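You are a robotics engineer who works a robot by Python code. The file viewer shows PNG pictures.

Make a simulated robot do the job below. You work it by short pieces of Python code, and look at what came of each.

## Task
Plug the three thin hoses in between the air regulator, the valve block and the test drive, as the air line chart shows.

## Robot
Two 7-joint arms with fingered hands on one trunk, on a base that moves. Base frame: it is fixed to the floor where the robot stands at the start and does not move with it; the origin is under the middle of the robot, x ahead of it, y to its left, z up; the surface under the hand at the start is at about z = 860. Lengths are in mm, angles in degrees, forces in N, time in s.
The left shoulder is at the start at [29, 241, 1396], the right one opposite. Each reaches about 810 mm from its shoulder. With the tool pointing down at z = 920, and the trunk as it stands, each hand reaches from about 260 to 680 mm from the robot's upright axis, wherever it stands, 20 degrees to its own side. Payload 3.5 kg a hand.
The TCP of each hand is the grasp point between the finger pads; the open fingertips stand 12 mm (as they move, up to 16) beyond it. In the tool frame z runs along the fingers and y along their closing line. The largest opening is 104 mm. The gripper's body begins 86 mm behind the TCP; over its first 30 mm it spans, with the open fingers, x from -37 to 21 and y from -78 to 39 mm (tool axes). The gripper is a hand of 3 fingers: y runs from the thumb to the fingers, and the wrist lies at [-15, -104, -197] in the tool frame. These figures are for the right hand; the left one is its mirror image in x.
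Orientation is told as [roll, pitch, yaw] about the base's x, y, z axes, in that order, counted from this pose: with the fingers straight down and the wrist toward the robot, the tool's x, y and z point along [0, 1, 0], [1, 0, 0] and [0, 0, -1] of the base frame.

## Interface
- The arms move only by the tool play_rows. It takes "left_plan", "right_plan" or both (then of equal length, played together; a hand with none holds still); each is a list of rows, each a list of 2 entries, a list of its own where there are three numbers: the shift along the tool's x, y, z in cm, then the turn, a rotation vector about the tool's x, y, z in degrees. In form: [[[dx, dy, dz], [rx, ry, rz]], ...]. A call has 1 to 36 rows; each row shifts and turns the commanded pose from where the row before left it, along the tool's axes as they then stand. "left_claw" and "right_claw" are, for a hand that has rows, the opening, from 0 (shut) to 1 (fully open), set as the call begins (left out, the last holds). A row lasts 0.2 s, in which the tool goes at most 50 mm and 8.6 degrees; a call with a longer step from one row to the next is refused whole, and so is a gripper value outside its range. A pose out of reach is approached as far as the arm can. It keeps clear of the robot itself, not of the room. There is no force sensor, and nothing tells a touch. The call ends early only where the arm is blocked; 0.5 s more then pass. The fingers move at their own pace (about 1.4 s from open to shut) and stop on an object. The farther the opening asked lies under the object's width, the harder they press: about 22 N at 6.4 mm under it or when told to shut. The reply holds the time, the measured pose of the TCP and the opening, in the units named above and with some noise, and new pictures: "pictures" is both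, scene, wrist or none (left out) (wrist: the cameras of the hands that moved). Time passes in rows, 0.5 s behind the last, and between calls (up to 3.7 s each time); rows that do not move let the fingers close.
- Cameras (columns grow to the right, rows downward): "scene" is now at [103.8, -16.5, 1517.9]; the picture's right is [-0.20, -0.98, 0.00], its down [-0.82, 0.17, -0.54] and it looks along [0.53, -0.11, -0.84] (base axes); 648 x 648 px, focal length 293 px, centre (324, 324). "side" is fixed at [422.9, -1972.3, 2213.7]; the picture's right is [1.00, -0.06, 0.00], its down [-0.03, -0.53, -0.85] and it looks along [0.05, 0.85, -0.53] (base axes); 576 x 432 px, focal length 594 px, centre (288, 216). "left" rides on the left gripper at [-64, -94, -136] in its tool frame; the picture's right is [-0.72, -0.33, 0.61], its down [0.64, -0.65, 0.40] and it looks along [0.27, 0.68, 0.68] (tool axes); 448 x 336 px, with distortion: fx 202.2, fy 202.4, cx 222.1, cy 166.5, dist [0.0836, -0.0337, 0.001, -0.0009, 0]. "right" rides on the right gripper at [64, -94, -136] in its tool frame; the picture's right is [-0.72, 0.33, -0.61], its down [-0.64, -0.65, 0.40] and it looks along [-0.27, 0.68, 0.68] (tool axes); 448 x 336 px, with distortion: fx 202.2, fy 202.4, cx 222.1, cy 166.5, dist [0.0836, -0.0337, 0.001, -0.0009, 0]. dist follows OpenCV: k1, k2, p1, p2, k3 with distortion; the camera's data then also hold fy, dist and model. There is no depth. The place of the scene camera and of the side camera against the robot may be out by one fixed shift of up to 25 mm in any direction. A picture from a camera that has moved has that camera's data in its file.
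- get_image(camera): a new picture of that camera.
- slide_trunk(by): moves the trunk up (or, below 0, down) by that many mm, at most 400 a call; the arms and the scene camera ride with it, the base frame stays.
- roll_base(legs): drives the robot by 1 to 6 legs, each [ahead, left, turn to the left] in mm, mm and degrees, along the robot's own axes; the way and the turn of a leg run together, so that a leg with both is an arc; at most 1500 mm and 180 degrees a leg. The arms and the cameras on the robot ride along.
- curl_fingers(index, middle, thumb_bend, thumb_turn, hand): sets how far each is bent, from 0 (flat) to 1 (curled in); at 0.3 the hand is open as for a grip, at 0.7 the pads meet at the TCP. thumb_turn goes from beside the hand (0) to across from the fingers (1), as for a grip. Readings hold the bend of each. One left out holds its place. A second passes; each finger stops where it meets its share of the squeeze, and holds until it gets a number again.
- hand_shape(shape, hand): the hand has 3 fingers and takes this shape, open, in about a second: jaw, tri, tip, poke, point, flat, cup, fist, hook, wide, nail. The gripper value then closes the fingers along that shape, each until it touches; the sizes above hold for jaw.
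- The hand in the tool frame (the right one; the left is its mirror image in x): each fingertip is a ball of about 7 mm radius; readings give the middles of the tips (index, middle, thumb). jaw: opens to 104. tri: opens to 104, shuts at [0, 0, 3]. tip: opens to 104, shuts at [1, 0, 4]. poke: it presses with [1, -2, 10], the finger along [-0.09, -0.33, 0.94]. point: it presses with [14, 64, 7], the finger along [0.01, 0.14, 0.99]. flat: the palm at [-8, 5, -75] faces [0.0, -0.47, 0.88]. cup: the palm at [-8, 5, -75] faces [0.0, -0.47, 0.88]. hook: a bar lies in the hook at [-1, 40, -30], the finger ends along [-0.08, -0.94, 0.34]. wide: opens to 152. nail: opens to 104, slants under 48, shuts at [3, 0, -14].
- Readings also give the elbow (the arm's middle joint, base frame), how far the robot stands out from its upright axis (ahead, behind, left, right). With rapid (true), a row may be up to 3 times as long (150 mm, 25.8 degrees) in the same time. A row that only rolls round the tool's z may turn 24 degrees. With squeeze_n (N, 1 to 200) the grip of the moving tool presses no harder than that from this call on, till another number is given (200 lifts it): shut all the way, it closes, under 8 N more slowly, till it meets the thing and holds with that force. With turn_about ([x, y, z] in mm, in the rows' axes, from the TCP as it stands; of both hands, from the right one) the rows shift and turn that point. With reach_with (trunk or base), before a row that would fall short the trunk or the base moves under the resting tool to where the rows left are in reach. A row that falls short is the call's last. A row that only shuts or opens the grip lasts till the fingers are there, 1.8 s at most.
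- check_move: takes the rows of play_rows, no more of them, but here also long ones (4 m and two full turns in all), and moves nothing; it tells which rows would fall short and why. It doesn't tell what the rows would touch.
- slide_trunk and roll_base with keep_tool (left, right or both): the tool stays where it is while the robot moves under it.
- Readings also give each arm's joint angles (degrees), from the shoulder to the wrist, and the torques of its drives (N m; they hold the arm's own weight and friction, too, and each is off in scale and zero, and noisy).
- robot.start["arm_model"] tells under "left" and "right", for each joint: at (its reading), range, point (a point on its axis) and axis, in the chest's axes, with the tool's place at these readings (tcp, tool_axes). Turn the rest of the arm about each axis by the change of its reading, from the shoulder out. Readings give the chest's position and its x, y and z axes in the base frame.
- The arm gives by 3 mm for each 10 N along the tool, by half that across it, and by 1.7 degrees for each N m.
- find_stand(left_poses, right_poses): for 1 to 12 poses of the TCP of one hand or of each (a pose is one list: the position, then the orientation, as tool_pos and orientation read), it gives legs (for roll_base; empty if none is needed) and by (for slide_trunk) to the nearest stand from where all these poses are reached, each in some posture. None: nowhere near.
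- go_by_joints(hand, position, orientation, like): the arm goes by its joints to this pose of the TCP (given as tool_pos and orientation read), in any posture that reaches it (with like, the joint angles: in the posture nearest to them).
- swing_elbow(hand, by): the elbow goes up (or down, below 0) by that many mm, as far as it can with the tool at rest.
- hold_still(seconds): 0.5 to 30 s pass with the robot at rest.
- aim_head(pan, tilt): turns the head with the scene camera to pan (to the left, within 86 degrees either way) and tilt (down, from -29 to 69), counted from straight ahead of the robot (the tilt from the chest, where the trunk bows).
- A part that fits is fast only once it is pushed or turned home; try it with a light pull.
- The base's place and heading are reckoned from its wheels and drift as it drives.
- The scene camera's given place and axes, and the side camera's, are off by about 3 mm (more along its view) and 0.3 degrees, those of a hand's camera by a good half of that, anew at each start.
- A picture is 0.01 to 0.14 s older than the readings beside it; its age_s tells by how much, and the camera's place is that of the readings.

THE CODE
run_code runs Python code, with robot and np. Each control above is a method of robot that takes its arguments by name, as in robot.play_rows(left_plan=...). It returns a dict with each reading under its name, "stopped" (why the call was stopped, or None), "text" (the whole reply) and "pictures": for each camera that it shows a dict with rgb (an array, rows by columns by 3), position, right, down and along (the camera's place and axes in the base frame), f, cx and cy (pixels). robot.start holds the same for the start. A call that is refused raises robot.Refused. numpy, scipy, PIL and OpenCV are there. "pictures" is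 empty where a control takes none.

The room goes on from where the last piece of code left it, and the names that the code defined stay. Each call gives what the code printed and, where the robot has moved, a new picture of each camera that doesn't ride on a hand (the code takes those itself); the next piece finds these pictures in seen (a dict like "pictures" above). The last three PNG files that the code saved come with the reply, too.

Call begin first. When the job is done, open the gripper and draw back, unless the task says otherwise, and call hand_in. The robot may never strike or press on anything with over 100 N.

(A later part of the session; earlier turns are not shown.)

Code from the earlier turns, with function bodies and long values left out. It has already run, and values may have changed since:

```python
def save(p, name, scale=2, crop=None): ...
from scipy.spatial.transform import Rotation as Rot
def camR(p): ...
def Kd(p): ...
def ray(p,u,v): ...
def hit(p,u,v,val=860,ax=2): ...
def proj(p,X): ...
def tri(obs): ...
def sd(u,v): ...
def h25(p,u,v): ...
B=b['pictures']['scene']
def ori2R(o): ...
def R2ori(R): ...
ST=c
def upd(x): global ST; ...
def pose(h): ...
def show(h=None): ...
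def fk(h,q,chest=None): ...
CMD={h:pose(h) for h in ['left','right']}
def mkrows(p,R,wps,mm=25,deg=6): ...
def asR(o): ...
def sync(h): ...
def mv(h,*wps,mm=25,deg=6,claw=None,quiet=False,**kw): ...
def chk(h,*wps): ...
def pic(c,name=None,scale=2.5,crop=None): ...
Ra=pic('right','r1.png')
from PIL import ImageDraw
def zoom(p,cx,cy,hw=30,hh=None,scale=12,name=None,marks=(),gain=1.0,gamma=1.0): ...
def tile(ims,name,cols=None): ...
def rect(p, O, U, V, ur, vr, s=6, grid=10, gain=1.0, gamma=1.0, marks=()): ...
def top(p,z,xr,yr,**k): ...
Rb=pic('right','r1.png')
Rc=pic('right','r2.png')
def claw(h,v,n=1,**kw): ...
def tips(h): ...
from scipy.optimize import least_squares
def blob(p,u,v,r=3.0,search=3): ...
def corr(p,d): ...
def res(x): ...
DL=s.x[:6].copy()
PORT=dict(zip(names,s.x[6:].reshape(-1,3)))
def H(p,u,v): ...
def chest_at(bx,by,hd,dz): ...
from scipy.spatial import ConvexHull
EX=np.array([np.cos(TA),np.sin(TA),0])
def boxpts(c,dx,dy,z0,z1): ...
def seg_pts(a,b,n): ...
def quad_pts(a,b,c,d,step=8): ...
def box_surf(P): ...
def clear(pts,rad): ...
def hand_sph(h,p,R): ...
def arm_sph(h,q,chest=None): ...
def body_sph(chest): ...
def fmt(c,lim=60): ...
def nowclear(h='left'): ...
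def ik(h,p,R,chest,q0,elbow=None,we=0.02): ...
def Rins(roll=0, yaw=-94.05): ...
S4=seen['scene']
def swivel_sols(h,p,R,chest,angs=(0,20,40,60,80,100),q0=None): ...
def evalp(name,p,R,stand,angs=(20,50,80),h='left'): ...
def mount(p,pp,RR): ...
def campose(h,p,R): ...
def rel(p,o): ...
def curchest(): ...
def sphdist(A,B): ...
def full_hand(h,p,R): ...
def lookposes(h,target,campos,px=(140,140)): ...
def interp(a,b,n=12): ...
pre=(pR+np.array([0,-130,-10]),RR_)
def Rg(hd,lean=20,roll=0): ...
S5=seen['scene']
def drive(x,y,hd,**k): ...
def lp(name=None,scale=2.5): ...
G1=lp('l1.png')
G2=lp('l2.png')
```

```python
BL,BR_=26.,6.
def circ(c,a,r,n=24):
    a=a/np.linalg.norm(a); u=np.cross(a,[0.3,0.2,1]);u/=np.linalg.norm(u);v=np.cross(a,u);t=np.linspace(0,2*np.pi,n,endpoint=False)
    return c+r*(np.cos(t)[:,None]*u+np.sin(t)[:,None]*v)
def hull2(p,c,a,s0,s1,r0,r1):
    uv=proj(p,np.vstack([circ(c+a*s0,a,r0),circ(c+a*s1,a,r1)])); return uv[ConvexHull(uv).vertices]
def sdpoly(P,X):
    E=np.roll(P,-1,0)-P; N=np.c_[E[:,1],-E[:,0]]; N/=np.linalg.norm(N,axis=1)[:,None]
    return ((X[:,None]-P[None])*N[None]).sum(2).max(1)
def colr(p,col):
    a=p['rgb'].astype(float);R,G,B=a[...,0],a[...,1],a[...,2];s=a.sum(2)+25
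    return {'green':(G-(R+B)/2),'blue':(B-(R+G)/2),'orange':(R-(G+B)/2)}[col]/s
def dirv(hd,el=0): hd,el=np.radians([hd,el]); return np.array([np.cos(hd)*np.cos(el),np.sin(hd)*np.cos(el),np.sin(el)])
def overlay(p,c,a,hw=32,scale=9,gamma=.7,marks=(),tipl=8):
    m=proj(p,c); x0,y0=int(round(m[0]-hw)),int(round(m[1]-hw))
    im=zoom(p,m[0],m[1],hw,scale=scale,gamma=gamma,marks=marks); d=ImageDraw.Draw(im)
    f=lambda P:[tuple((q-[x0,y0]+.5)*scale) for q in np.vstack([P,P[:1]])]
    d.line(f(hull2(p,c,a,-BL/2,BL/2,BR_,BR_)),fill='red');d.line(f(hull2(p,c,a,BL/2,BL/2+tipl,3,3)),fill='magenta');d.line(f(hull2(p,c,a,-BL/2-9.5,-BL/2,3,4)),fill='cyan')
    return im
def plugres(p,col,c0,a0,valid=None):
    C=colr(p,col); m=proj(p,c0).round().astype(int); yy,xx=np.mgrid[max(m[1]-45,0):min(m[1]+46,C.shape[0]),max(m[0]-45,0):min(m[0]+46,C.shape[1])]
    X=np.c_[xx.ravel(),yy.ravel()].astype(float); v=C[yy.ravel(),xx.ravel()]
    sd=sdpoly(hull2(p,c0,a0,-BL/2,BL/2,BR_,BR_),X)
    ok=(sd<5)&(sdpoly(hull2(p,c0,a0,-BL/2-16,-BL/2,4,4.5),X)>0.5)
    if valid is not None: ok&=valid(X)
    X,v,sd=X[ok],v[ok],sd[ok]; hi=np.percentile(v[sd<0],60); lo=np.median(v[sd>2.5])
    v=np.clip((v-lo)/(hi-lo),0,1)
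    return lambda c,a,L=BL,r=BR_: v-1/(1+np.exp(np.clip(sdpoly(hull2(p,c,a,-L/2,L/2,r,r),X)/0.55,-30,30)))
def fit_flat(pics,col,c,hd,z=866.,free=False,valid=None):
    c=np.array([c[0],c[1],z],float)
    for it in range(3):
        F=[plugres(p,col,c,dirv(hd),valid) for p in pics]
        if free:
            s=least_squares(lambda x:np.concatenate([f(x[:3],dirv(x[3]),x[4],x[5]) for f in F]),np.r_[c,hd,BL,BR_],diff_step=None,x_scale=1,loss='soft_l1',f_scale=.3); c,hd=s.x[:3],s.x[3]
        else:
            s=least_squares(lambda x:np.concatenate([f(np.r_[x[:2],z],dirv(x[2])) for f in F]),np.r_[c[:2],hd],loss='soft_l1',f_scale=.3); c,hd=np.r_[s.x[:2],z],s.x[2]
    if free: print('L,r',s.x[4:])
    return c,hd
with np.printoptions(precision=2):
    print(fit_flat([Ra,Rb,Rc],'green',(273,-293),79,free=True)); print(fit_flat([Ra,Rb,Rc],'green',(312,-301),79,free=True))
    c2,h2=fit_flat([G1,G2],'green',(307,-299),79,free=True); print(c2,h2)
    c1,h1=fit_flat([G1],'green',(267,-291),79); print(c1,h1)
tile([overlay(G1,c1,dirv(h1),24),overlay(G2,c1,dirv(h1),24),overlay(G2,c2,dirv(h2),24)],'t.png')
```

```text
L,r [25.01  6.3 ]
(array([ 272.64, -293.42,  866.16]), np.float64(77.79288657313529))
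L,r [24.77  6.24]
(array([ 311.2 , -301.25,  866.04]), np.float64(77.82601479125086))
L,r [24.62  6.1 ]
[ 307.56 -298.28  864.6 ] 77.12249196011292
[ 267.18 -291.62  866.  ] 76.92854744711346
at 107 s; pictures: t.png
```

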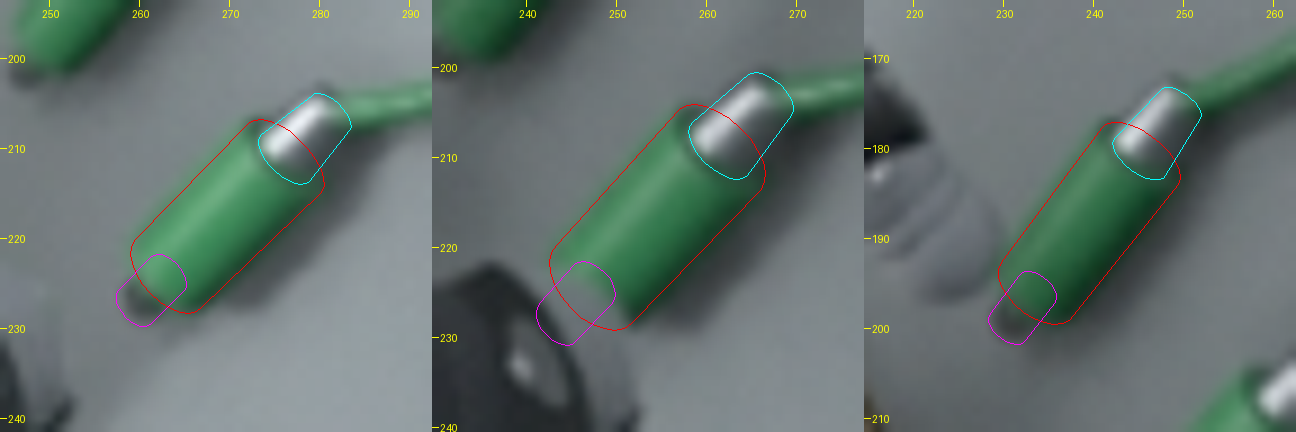

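```python
BL=25.
PIN=np.array([-0.3,-0.8,3.2])
def step(h,dp,dr=(0,0,0),n=1,**kw):
    # dp, dr in the base frame (mm, deg)
    p,R=CMD[h]; R1=Rot.from_rotvec(np.radians(dr)).as_matrix()@R; p1=p+np.array(dp,float)
    rows,_,_=mkrows(p,R,[(p1,R1)],max(np.linalg.norm(dp)/n,1e-6)*1.0001,max(np.linalg.norm(dr)/n,1e-6)*1.0001)
    x=upd(robot.play_rows(**{h+'_plan':rows},**kw)); CMD[h]=(p1,R1); return x
def perr(h,p,R):
    pm,Rm=pose(h); return p-pm,np.degrees(Rot.from_matrix(R@Rm.T).as_rotvec())
def fine(h,p,R,tol=0.35,n=6,gain=0.9,verbose=True):
    for i in range(n):
        e,er=perr(h,p,R)
        if np.abs(e).max()<tol and np.abs(er).max()<0.35: break
        if np.linalg.norm(e)>12: print('too far for fine',e); break
        step(h,gain*e,gain*er*(np.abs(er)>0.15))
        if verbose: print('  fine',e,er,'->',perr(h,p,R)[0])
    return perr(h,p,R)
a1=dirv(77.2); Rp=Rg(77.2); pg=np.array([267.4,-291.4,867.])-3*a1-Rp@PIN
mv('left',(pg+[0,0,18],Rp),mm=12)
fine('left',pg+[0,0,18],Rp)
for i in range(3):
    upd(robot.hold_still(seconds=0.5)); print(ST['left_tool_pos'],ST['left_orientation'],ST['left_joint torques'],ST['left_fingertips'])
G3=lp(); overlay(G3,c1,dirv(h1),40,10).save('t.png')
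```

```text
err [ 0.5  0.2 -1.6] [-0.  -0.2 -0.1]
left [267.8, -295.1, 886.5] [20.0, -0.2, -12.9] w 30.2 q [29.7, 7.7, -71.1, 79.8, -10.4, -96.0, 75.8] elb [162.5, -49.9, 1135.5]
 base [-116.0, -176.9, -30.2] chest [-111.8, -183.3, 1395.4] [0.8641, -0.5027, -0.0254] out [446.0, 240.0, 323.0, 569.0] t 108.5
  fine [-0.5 -0.2  1.6] [0.  0.2 0.1] -> [ 0.1  0.3 -1.5]
  fine [ 0.1  0.3 -1.5] [-0.2 -0.2  0.1] -> [ 0.3  0.5 -0.1]
  fine [ 0.3  0.5 -0.1] [-0.3 -0.1  0.1] -> [-0.1  0.2 -0.3]
  fine [-0.1  0.2 -0.3] [ 0.4  0.  -0.1] -> [-0.4 -1.1  0.3]
  fine [-0.4 -1.1  0.3] [ 0.5 -0.  -0.1] -> [0.6 0.2 0.8]
  fine [0.6 0.2 0.8] [-0.4 -0.2 -0.2] -> [0.4 0.8 0.2]
[266.5, -295.9, 887.8] [20.0, -0.2, -12.7] [8.04, -2.82, 2.12, 4.28, -0.5, -0.08, 0.01] [[0.5, 20.9, 3.5], [8.6, -4.4, -46.5], [0.1, -23.0, 3.1]]
[266.5, -295.9, 887.8] [20.0, -0.2, -12.6] [8.26, -3.08, 2.05, 4.29, -0.52, -0.1, 0.02] [[0.5, 20.9, 3.5], [8.6, -4.4, -46.5], [0.1, -23.0, 3.1]]
[266.5, -295.9, 887.9] [20.1, -0.2, -12.7] [8.28, -3.03, 2.12, 4.35, -0.52, -0.09, 0.02] [[0.5, 20.9, 3.5], [8.6, -4.4, -46.5], [0.1, -23.0, 3.1]]
at 113 s; pictures: scene, side, t.png
```

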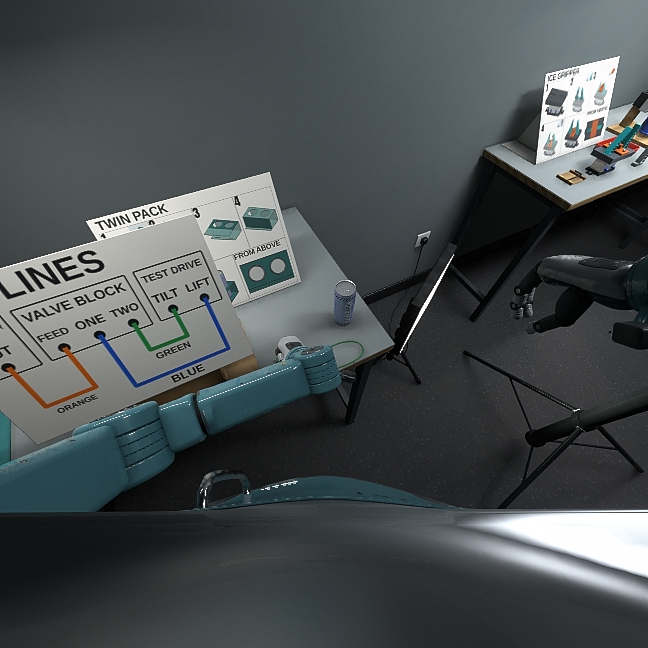

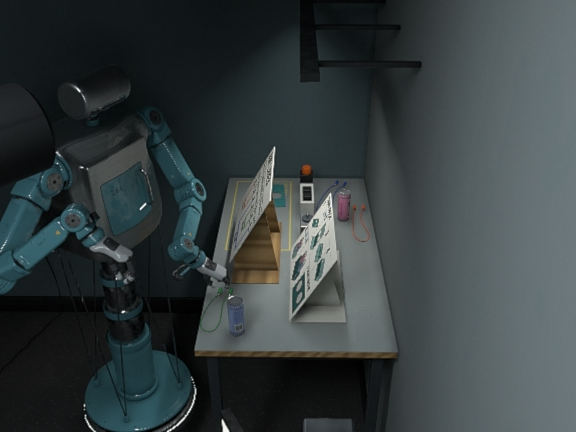

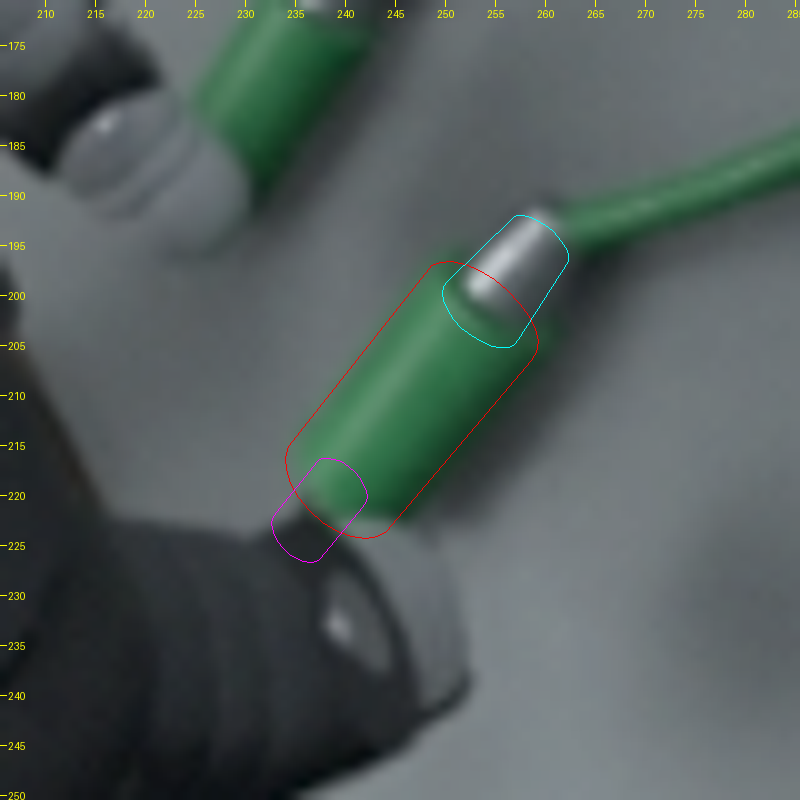

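```python
claw('left',0.22); tips('left')
def rep(h='left'): print('  p',ST[h+'_tool_pos'],'cmd-p',perr(h,*CMD[h])[0],'o',ST[h+'_orientation'],'tq',ST[h+'_joint torques'],'tips',ST[h+'_fingertips'][0],ST[h+'_fingertips'][2],'w',ST[h+'_gripper_width'])
e,_=perr('left',pg+[0,0,4],Rp); step('left',e,n=3); rep()
for i in range(4):
    e,_=perr('left',pg,Rp); step('left',[0.6*e[0],0.6*e[1],-1.2]); rep()
print(pg)
G4=lp(); overlay(G4,c1,dirv(h1),40,10).save('t.png')
```

```text
left tip 23.0 [0.6, 0.93, 0.61, 1.0] [[-0.3, 19.3, 3.6], [8.6, -4.4, -46.5], [0.5, -19.3, 2.5]]
  p [269.2, -294.6, 875.2] cmd-p [-0.8 -0.2 -0.1] o [20.2, -0.1, -12.7] tq [7.7, -3.22, 1.97, 4.22, -0.58, 0.0, 0.06] tips [-0.3, 19.3, 3.6] [0.0, -20.1, 3.2] w 24.0
  p [268.4, -295.0, 873.9] cmd-p [-1.2 -0.2 -0. ] o [20.2, -0.1, -12.7] tq [7.84, -3.46, 1.91, 4.02, -0.57, -0.03, 0.06] tips [-0.3, 19.3, 3.6] [0.0, -20.1, 3.2] w 24.0
  p [267.4, -293.9, 872.7] cmd-p [-0.8 -1.4 -0. ] o [20.0, -0.2, -12.8] tq [7.87, -2.96, 1.76, 4.27, -0.48, -0.13, 0.04] tips [-0.3, 19.3, 3.6] [0.0, -20.1, 3.2] w 24.0
  p [267.9, -294.9, 871.7] cmd-p [-1.3 -1.3 -0.2] o [20.1, -0.3, -12.7] tq [7.64, -3.89, 1.54, 3.76, -0.15, 0.34, 0.09] tips [-0.3, 19.3, 3.6] [0.0, -20.1, 3.2] w 24.3
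  p [267.4, -297.1, 873.7] cmd-p [-1.2  0.7 -3.4] o [20.1, -0.3, -12.7] tq [6.78, -3.27, 1.58, 3.42, 0.16, 0.33, 0.05] tips [-0.3, 19.3, 3.6] [1.0, -19.3, 3.0] w 22.3
[ 267.3 -295.3  870.1]
at 117 s; pictures: scene, side, t.png
```

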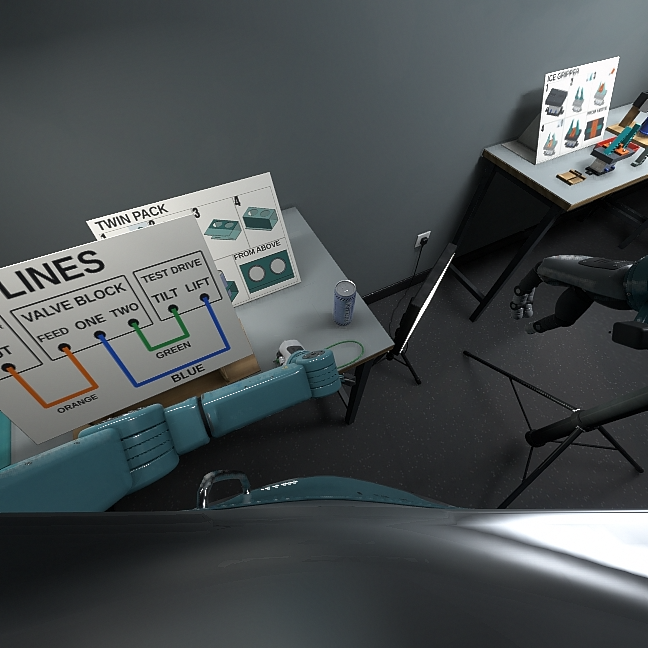

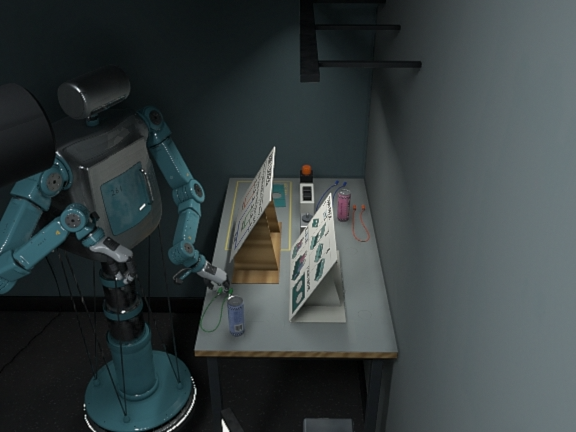

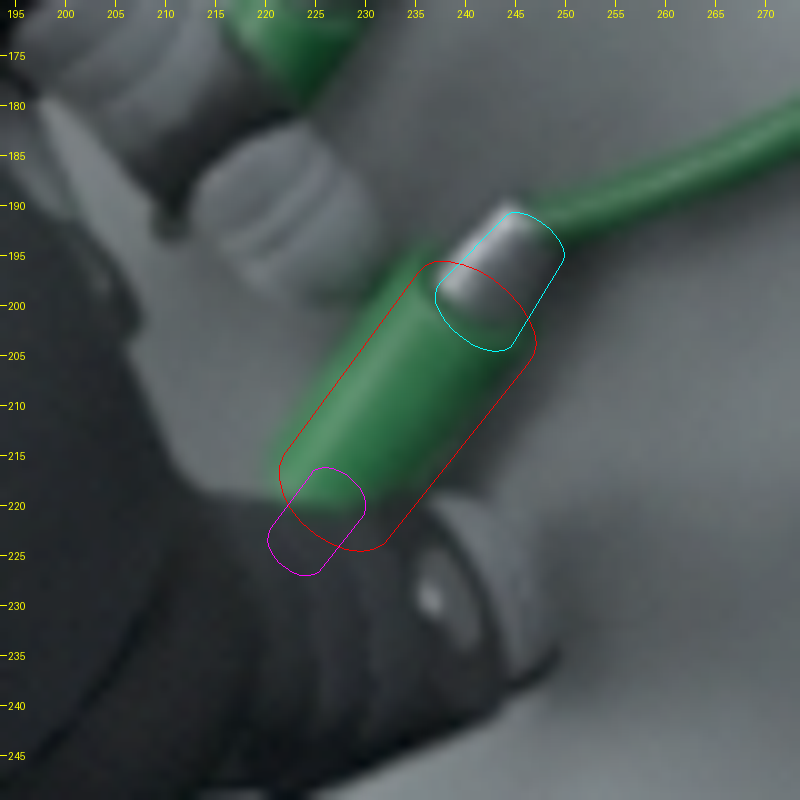

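```python
upd(robot.hold_still(seconds=0.5)); rep()
step('left',[0.6,0.4,1.8]); rep()
upd(robot.hold_still(seconds=0.5)); rep()
G4=lp(); c1,h1=fit_flat([G4],'green',c1,h1,valid=lambda X:X[:,1]<216); print(c1,h1,'in tool',pose('left')[1].T@(c1-pose('left')[0]))
claw('left',0.0,squeeze_n=22); rep(); tips('left')
upd(robot.hold_still(seconds=0.5)); rep()
G5=lp()
step('left',[0,0,15],n=3); rep()
G6=lp()
tile([overlay(G4,c1,dirv(h1),30,8),overlay(G5,c1,dirv(h1),30,8),overlay(G6,c1+G6['tool'][0]-G5['tool'][0],dirv(h1),30,8)],'t.png')
```

```text
p [267.4, -297.1, 873.6] cmd-p [-1.2  0.7 -3.3] o [20.0, -0.2, -12.7] tq [6.52, -2.69, 1.37, 3.63, 0.01, 0.37, 0.11] tips [-0.3, 19.3, 3.6] [1.0, -19.3, 3.0] w 22.2
  p [267.6, -295.7, 872.4] cmd-p [-0.8 -0.3 -0.3] o [20.1, -0.1, -12.8] tq [7.55, -3.09, 1.77, 4.24, -0.22, 0.27, 0.11] tips [0.4, 18.5, 3.7] [-0.2, -20.8, 2.9] w 21.9
  p [267.7, -295.6, 872.4] cmd-p [-0.9 -0.4 -0.3] o [20.1, -0.1, -12.8] tq [7.43, -3.28, 1.63, 4.05, -0.25, 0.36, 0.15] tips [-0.3, 18.9, 4.1] [-0.2, -20.8, 2.9] w 22.9
[ 267.6 -293.4  866. ] 76.25533989024895 in tool [-0.2 -0.6  6.7]
  p [267.9, -296.8, 873.3] cmd-p [-1.1  0.8 -1.2] o [20.1, -0.4, -12.7] tq [6.36, -2.95, 1.37, 3.72, 0.01, 0.17, 0.06] tips [-1.0, 9.8, 3.7] [-0.3, -11.0, 3.3] w 6.6
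left tip 6.6 [0.66, 0.94, 0.67, 1.0] [[-1.0, 9.8, 3.7], [9.2, -4.3, -48.0], [-0.3, -11.0, 3.3]]
  p [267.6, -296.5, 873.4] cmd-p [-0.8  0.5 -1.3] o [20.0, -0.3, -12.7] tq [6.81, -3.07, 1.42, 3.67, -0.01, 0.19, 0.06] tips [-1.0, 9.8, 3.7] [0.4, -10.2, 2.6] w 5.7
  p [269.0, -295.7, 887.6] cmd-p [-2.2 -0.3 -0.5] o [20.2, -0.2, -12.7] tq [8.68, -3.01, 2.04, 4.52, -0.53, -0.18, 0.0] tips [-1.0, 9.8, 3.7] [0.1, -11.6, 2.5] w 6.5
at 121 s; pictures: scene, side, t.png
```

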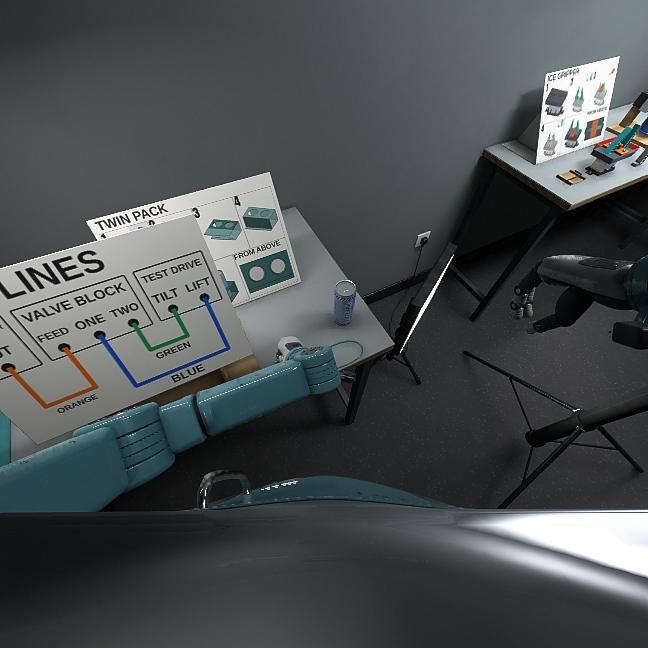

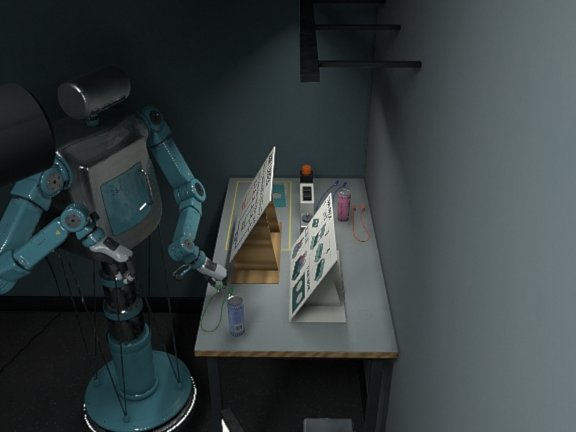

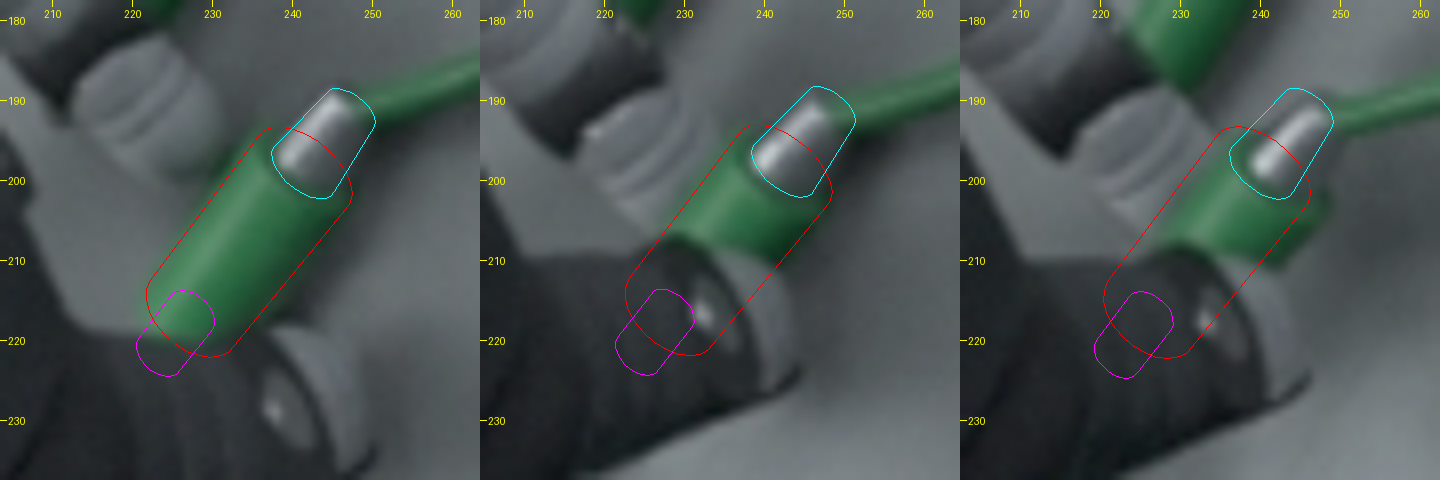

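```python
mv('left',((262,-305,950),Rp),((255,-320,1060),Rg(65,10)),mm=15); rep()
G7=lp('l1.png'); save(pic('side'),'side.png',5,(170,190,290,360))
```

```text
err [ 0.5 -0.8 -1.1] [-0.1  0.2  0.2]
left [255.5, -320.8, 1058.9] [9.8, 0.1, -24.8] w 6.6 q [36.7, 13.7, -62.4, 114.7, 0.1, -111.7, 61.1] elb [207.2, -36.5, 1158.9]
 base [-116.0, -176.9, -30.2] chest [-113.5, -183.5, 1397.6] [0.8641, -0.5027, -0.0252] out [441.0, 240.0, 354.0, 569.0] t 124.2
  p [255.5, -320.8, 1058.9] cmd-p [-0.5  0.8  1.1] o [9.8, 0.1, -24.8] tq [9.16, -2.49, 2.84, 3.78, -0.47, 0.15, 0.03] tips [-1.0, 9.8, 3.7] [0.1, -11.6, 2.5] w 6.6
at 125 s; pictures: scene, side, l1.png, side.png
```

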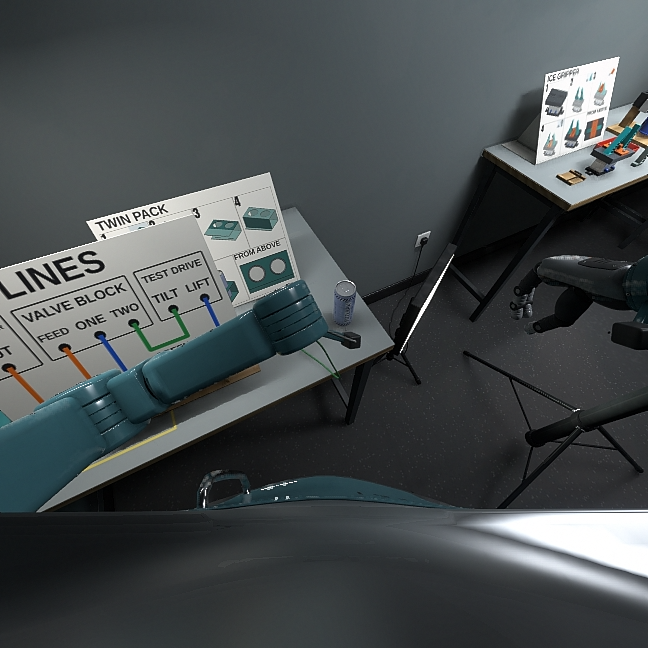

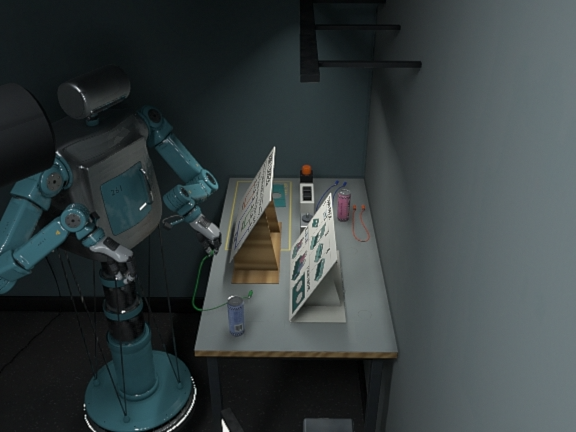

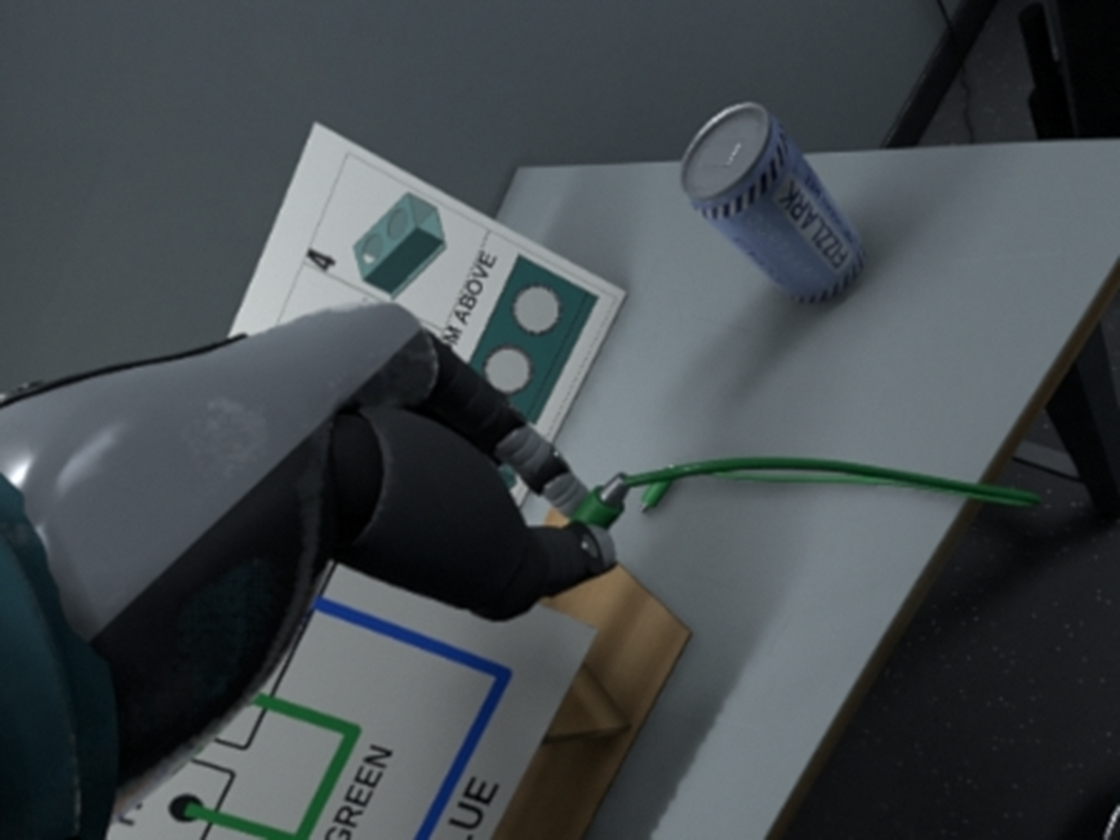

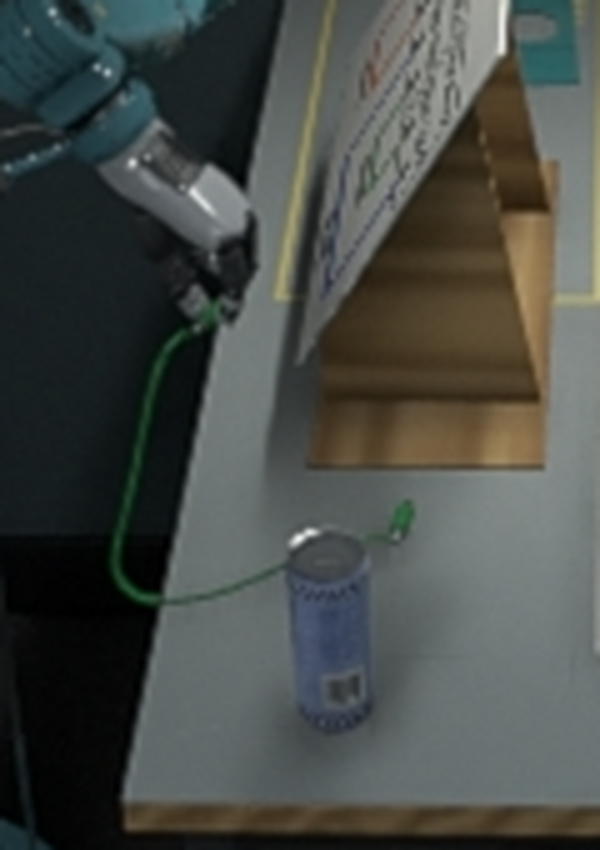

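```python
mv('left',((235,-340,1070),Rg(50,10,10)),mm=15)
upd(robot.slide_trunk(by=130)); sync('left');sync('right'); a=pic('side')
upd(robot.slide_trunk(by=125)); sync('left');sync('right'); show(); b=pic('side')
tile([zoom(p,215,230,70,130,4,gamma=.8) for p in (a,b)],'side.png')
G7=lp('l1.png')
```

```text
err [ 0.6  0.  -1.9] [-0.1  0.1  0.1]
left [235.6, -340.0, 1068.1] [9.9, -10.0, -39.9] w 6.5 q [37.6, 18.0, -71.1, 121.8, -5.7, -101.8, 58.4] elb [217.2, -16.6, 1167.5]
 base [-116.0, -176.9, -30.2] chest [-112.5, -182.8, 1395.2] [0.8641, -0.5027, -0.0256] out [418.0, 240.0, 373.0, 569.0] t 125.9
left [235.8, -339.5, 1324.5] [10.0, -10.4, -39.9] w 6.5 q [15.1, 5.8, -49.9, 120.5, -21.8, -94.2, 32.6] elb [107.0, -20.5, 1363.4]
right [25.8, -603.4, 1432.6] [1.3, 0.7, -17.9] w 10.2 q [4.4, 73.7, -2.2, 141.8, 59.5, -75.2, 40.2] elb [-339.5, -663.6, 1566.7]
 base [-115.9, -176.9, -30.2] chest [-120.3, -178.3, 1650.7] [0.8644, -0.5029, 0.0004] out [417.0, 240.0, 323.0, 604.0] t 130.4
at 131 s; pictures: scene, side, side.png, l1.png
```

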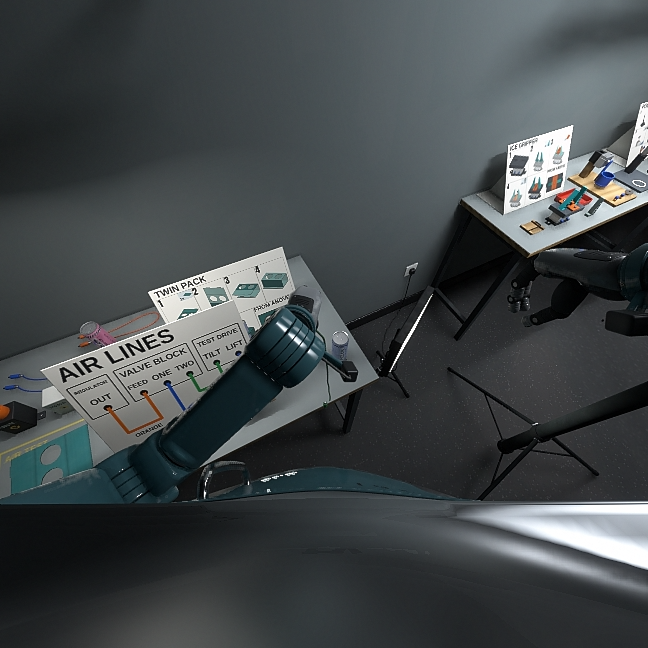

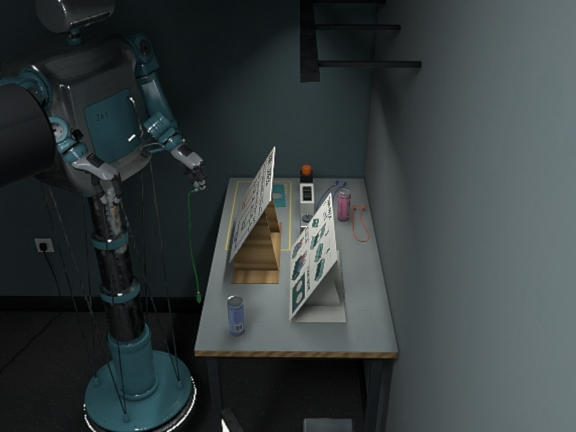

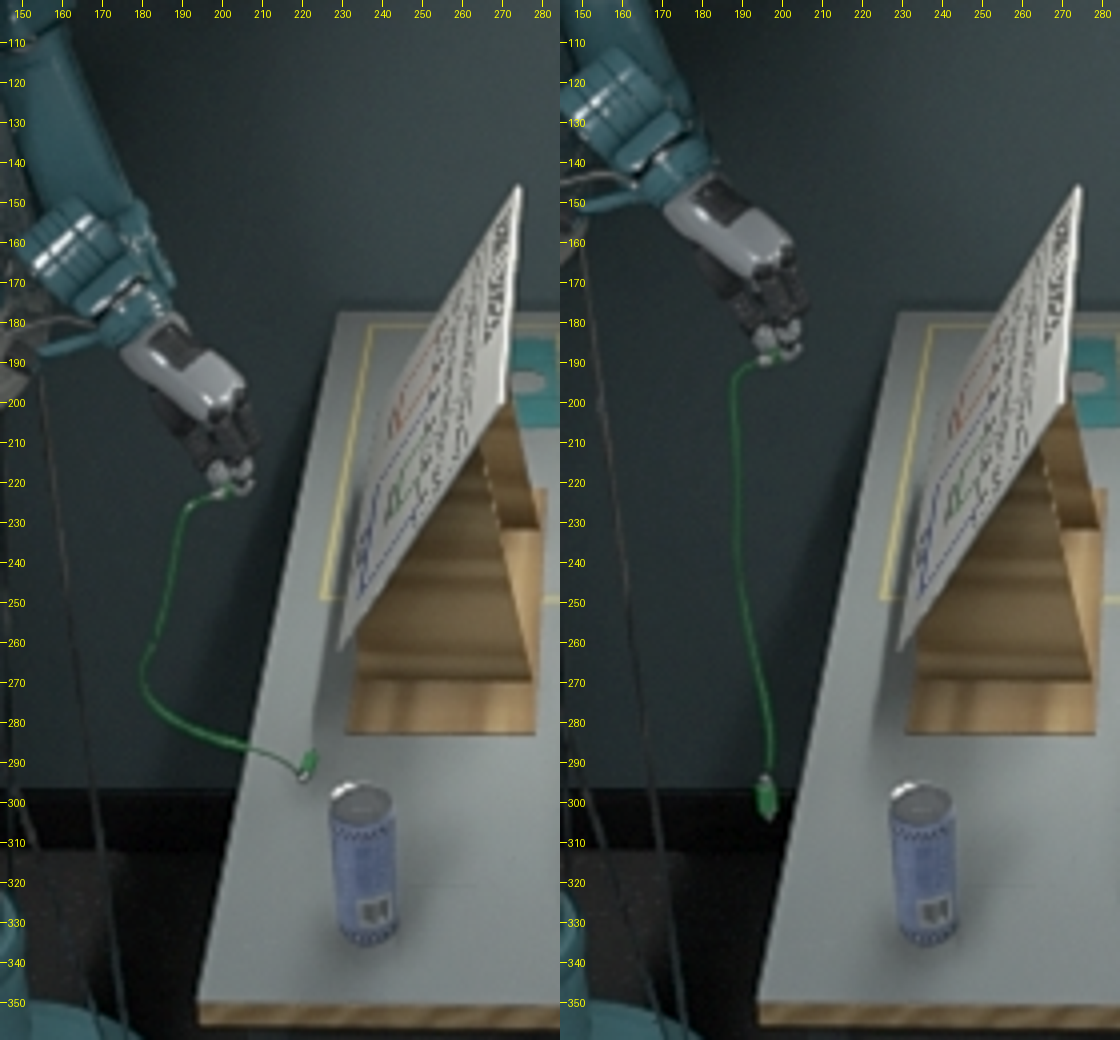

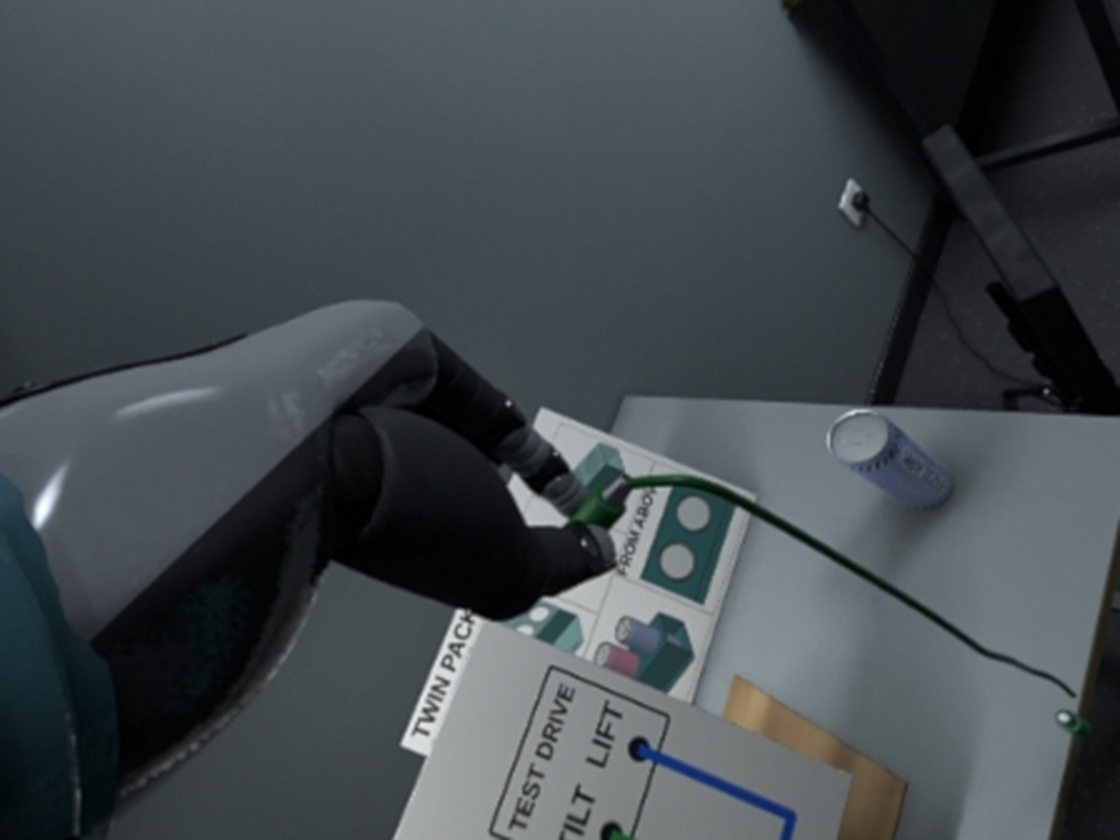

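```python
G8=lp('l1.png')
for stand in [(50,150,-35,-60),(60,170,-25,-80),(50,130,-20,-80)]:
    print('=== stand',stand,'body',fmt(clear(*body_sph(chest_at(*stand))),120))
    evalp('LIFT pre',PORT['LIFT']-35*EX,Rg(-4,20,15),stand,(20,50))
    evalp('LIFT in',PORT['LIFT']-16*EX,Rg(-4,20,15),stand,(20,50))
    evalp('TILT pre',PORT['TILT']-35*EX,Rg(-4,20,5),stand,(20,50))
    evalp('TWO',PORT['TWO']-16*EX,Rg(-4,20,0),stand,(20,50))
    evalp('FEED',PORT['FEED']-16*EX,Rg(-4,20,-10),stand,(20,50))
    evalp('OUT',PORT['OUT']-16*EX,Rg(-4,20,-30),stand,(20,50))
```

```text
=== stand (50, 150, -35, -60) body {'chart': 94, 'table': 74}
LIFT pre d 427 hand {'chart': 8, 'drive': 27}
    20 [  6.  15.  -6.  97.  49. -53. -65.] err 0.0 elb [ 294.  364. 1047.] {'chart': 25}
    50 [ 13.  35. -30.  97.  52. -35. -43.] err 0.0 elb [ 367.  421. 1091.] {'chart': 37}
LIFT in d 440 hand {'chart': 27, 'sign2': 37, 'drive': 8}
    20 [  9.  15.  -5.  93.  50. -53. -67.] err 0.0 elb [ 307.  356. 1050.] {'chart': 35}
    50 [ 15.  35. -30.  93.  56. -35. -48.] err 0.0 elb [ 375.  413. 1094.] {'chart': 49}
TILT pre d 406 hand {'chart': 19, 'drive': 27}
    20 [  3.  15.  -1. 103.  41. -64. -63.] err 0.0 elb [ 289.  374. 1047.] {'chart': 34}
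    50 [  9.  37. -24. 103.  46. -47. -42.] err 0.0 elb [ 359.  440. 1095.] {'chart': 40}
TWO d 403 hand {'valve': 9}
    20 [ -2.  15.  22. 104.  48. -78. -83.] err 0.0 elb [ 269.  398. 1047.] {}
    50 [ -8.  37.   5. 104.  60. -58. -67.] err 0.0 elb [ 308.  487. 1097.] {'lwall': 27}
FEED d 406 hand {'valve': 8}
    20 [ -3.  16.  36. 103.  44. -89. -94.] err 0.0 elb [ 266.  411. 1050.] {}
    50 [-15.  35.  21. 103.  59. -70. -79.] err 0.0 elb [ 282.  505. 1101.] {'lwall': 11}
OUT d 416 hand {'valve': 36, 'reg': 15, 'table': 32}
    20 [  -3.   18.   45.  100.   28.  -93. -108.] err 0.0 elb [ 272.  424. 1056.] {}
    50 [-19.  35.  32. 100.  46. -79. -89.] err 0.0 elb [ 271.  516. 1107.] {'lwall': 1}
=== stand (60, 170, -25, -80) body {'chart': 92, 'table': 58}
LIFT pre d 447 hand {'chart': 8, 'drive': 27}
    20 [ 18.  12. -22.  91.  46. -52. -59.] err 0.0 elb [ 308.  377. 1037.] {'chart': 30}
    50 [ 30.  29. -48.  91.  50. -36. -38.] err 0.0 elb [ 377.  428. 1082.] {'chart': 39}
LIFT in d 461 hand {'chart': 27, 'sign2': 37, 'drive': 8}
    20 [ 21.  11. -21.  87.  48. -52. -62.] err 0.0 elb [ 320.  369. 1042.] {'chart': 39}
    50 [ 32.  28. -47.  87.  55. -35. -43.] err 0.0 elb [ 384.  420. 1086.] {}
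TILT pre d 426 hand {'chart': 19, 'drive': 27}
    20 [ 16.  14. -18.  97.  38. -64. -58.] err 0.0 elb [ 305.  390. 1036.] {'chart': 37}
    50 [ 28.  32. -43.  97.  46. -48. -37.] err 0.0 elb [ 374.  448. 1085.] {'chart': 40}
TWO d 412 hand {'valve': 9}
    20 [  8.  17.   4. 101.  46. -77. -75.] err 0.0 elb [ 283.  431. 1034.] {}
    50 [ 12.  39. -18. 101.  58. -58. -59.] err 0.0 elb [ 329.  512. 1085.] {'lwall': 0}
FEED d 407 hand {'valve': 8}
    20 [  5.  18.  17. 103.  43. -88. -86.] err 0.0 elb [ 274.  450. 1036.] {}
    50 [  2.  41.  -1. 103.  57. -69. -70.] err 0.0 elb [ 299.  540. 1088.] {'lwall': -25}
OUT d 412 hand {'valve': 36, 'reg': 15, 'table': 32}
    20 [  5.  20.  26. 102.  27. -95. -99.] err 0.0 elb [ 275.  464. 1040.] {}
    50 [ -3.  41.  10. 102.  45. -81. -80.] err 0.0 elb [ 283.  555. 1093.] {'lwall': -40}
=== stand (50, 130, -20, -80) body {'chart': 101, 'table': 66}
LIFT pre d 456 hand {'chart': 8, 'drive': 27}
    20 [ 19.  12. -21.  89.  51. -55. -66.] err 0.0 elb [ 287.  354. 1040.] {'chart': 23}
    50 [ 31.  28. -47.  89.  60. -37. -49.] err 0.0 elb [ 348.  410. 1084.] {'chart': 35}
LIFT in d 471 hand {'chart': 27, 'sign2': 37, 'drive': 8}
    20 [ 23.  11. -20.  84.  53. -55. -69.] err 0.0 elb [ 301.  346. 1046.] {'chart': 31}
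    50 [ 34.  27. -47.  84.  64. -37. -54.] err 0.0 elb [ 357.  401. 1089.] {'chart': 45}
TILT pre d 437 hand {'chart': 19, 'drive': 27}
    20 [ 18.  13. -17.  94.  43. -66. -64.] err 0.0 elb [ 284.  366. 1039.] {'chart': 33}
    50 [ 29.  32. -43.  94.  53. -49. -46.] err 0.0 elb [ 344.  430. 1087.] {'chart': 40}
TWO d 433 hand {'valve': 9}
    20 [ 13.  18.   3.  95.  49. -79. -81.] err 0.0 elb [ 272.  404. 1040.] {}
    50 [ 17.  39. -20.  95.  64. -59. -67.] err 0.0 elb [ 307.  485. 1089.] {'lwall': 29}
FEED d 434 hand {'valve': 8}
    20 [ 11.  20.  15.  95.  45. -88. -91.] err 0.0 elb [ 268.  425. 1044.] {}
    50 [  9.  41.  -6.  95.  62. -70. -77.] err 0.0 elb [ 284.  511. 1094.] {'lwall': 5}
OUT d 442 hand {'valve': 36, 'reg': 15, 'table': 32}
    20 [  11.   23.   23.   93.   28.  -94. -104.] err 0.0 elb [ 272.  442. 1051.] {}
    50 [  6.  43.   4.  93.  47. -80. -86.] err 0.0 elb [ 274.  526. 1101.] {'lwall': -10}
at 135 s; pictures: l1.png
```

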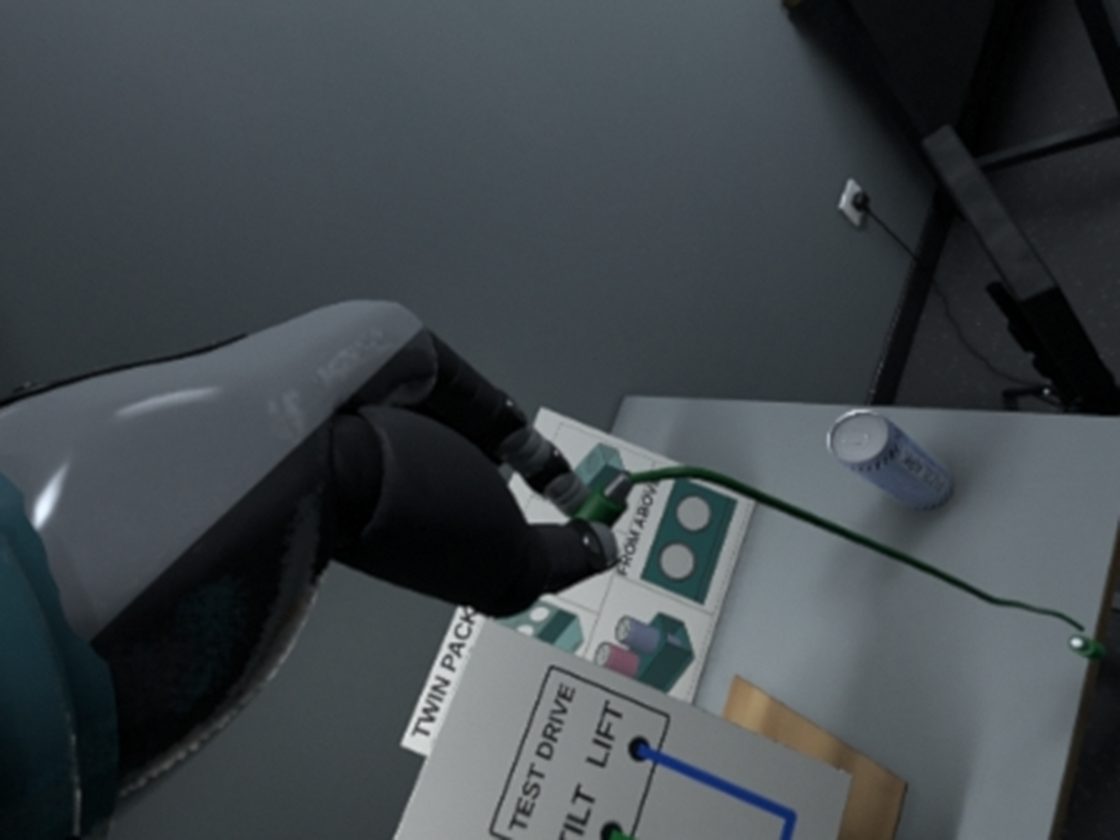

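```python
def relz(p,o): 
    return rel(np.array(p,float)+[0,0,ST['chest position'][2]-1394],o)
def safe_mv(h,*wps,lim=25,**k):
    o='right' if h=='left' else 'left'
    OA=arm_sph(o,ST[o+'_joint angles']);OH=full_hand(o,*pose(o)); a=CMD[h]; m=1e9; mc={}
    for w in wps:
        b=(np.array(w[0],float),asR(w[1]))
        for q in interp(a,b):
            F=full_hand(h,*q); m=min(m,sphdist(OH,F),sphdist(OA,F))
            for kk,v in clear(*hand_sph(h,*q)).items(): mc[kk]=min(mc.get(kk,1e9),v)
        a=b
    print('path: other arm',round(m),fmt(mc))
    assert m>lim and min(mc.values())>k.pop('olim',8)
    return mv(h,*wps,**k)
safe_mv('left',((235,-330,1410),Rg(40,10,10)),mm=15)
drive(-200,-60,-15)
safe_mv('left',relz((420,20,1200),(0,-20,-75)),mm=15)
pR0=np.array([207.6+288.1,4.9,1148.7]); oR0=(28.6,-0.5,54)
safe_mv('right',relz(pR0+[0,-140,-10],oR0))
safe_mv('right',relz(pR0,oR0),mm=15)
upd(robot.hold_still(seconds=2))
def rp(name=None):
    p=pic('right',name); p['tool']=pose('left'); return p
I1=rp('r1.png'); J1=lp('l1.png')
```

```text
path: other arm 219 {}
err [-0.8 -0.1  2.4] [0.3 0.1 0.1]
left [234.2, -330.1, 1412.4] [10.1, -9.7, -49.9] w 6.8 q [23.4, 3.9, -43.6, 131.8, -9.0, -107.0, 19.0] elb [140.0, -50.8, 1382.7]
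 base [-116.0, -176.9, -30.2] chest [-120.4, -178.1, 1650.8] [0.8644, -0.5029, 0.0005] out [413.0, 240.0, 317.0, 604.0] t 140.4
left [172.9, -107.7, 1412.3] [10.0, -9.7, -34.2] w 6.8 q [23.4, 3.9, -43.6, 131.8, -9.0, -107.1, 19.1] elb [3.5, 137.8, 1382.4]
right [47.5, -426.8, 1434.4] [1.2, 0.6, -2.2] w 10.2 q [4.5, 73.7, -2.2, 141.8, 59.6, -75.2, 40.1] elb [-285.6, -587.4, 1567.9]
 base [-206.3, -58.3, -14.3] chest [-211.5, -57.0, 1651.4] [0.9684, -0.2495, 0.002] out [411.0, 240.0, 318.0, 602.0] t 142.2
path: other arm 219 {}
err [ 2.9 -1.7 -1.6] [-0.1 -0.  -0. ]
left [208.5, -144.4, 1455.8] [0.0, -20.1, -89.3] w 6.3 q [37.6, 17.4, -26.2, 109.5, 67.9, -80.9, -23.9] elb [81.3, 196.4, 1434.3]
 base [-206.4, -58.1, -14.3] chest [-207.6, -58.7, 1650.1] [0.9684, -0.2493, 0.0004] out [457.0, 240.0, 385.0, 604.0] t 144.8
path: other arm 136 {}
err [1.3 1.1 0.6] [0.2 0.1 0. ]
right [241.9, -310.4, 1395.4] [28.8, -0.5, 39.7] w 10.2 q [53.4, 24.7, -34.0, 67.5, 85.0, -86.0, -21.0] elb [-42.3, -464.3, 1500.8]
 base [-206.5, -58.1, -14.3] chest [-208.0, -58.8, 1650.1] [0.9684, -0.2493, 0.0006] out [574.0, 240.0, 385.0, 426.0] t 147.7
path: other arm 47 {}
err [ 1.4 -0.8 -0.3] [ 0.1 -0.2 -0.1]
right [276.5, -176.6, 1404.5] [28.6, -0.7, 39.6] w 10.2 q [57.0, 9.6, -40.1, 65.3, 76.3, -79.2, -9.9] elb [-0.8, -391.1, 1504.3]
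 base [-206.4, -58.1, -14.3] chest [-207.7, -58.7, 1650.1] [0.9684, -0.2493, 0.0005] out [576.0, 240.0, 385.0, 348.0] t 150.2
at 152 s; pictures: scene, side, r1.png, l1.png
```

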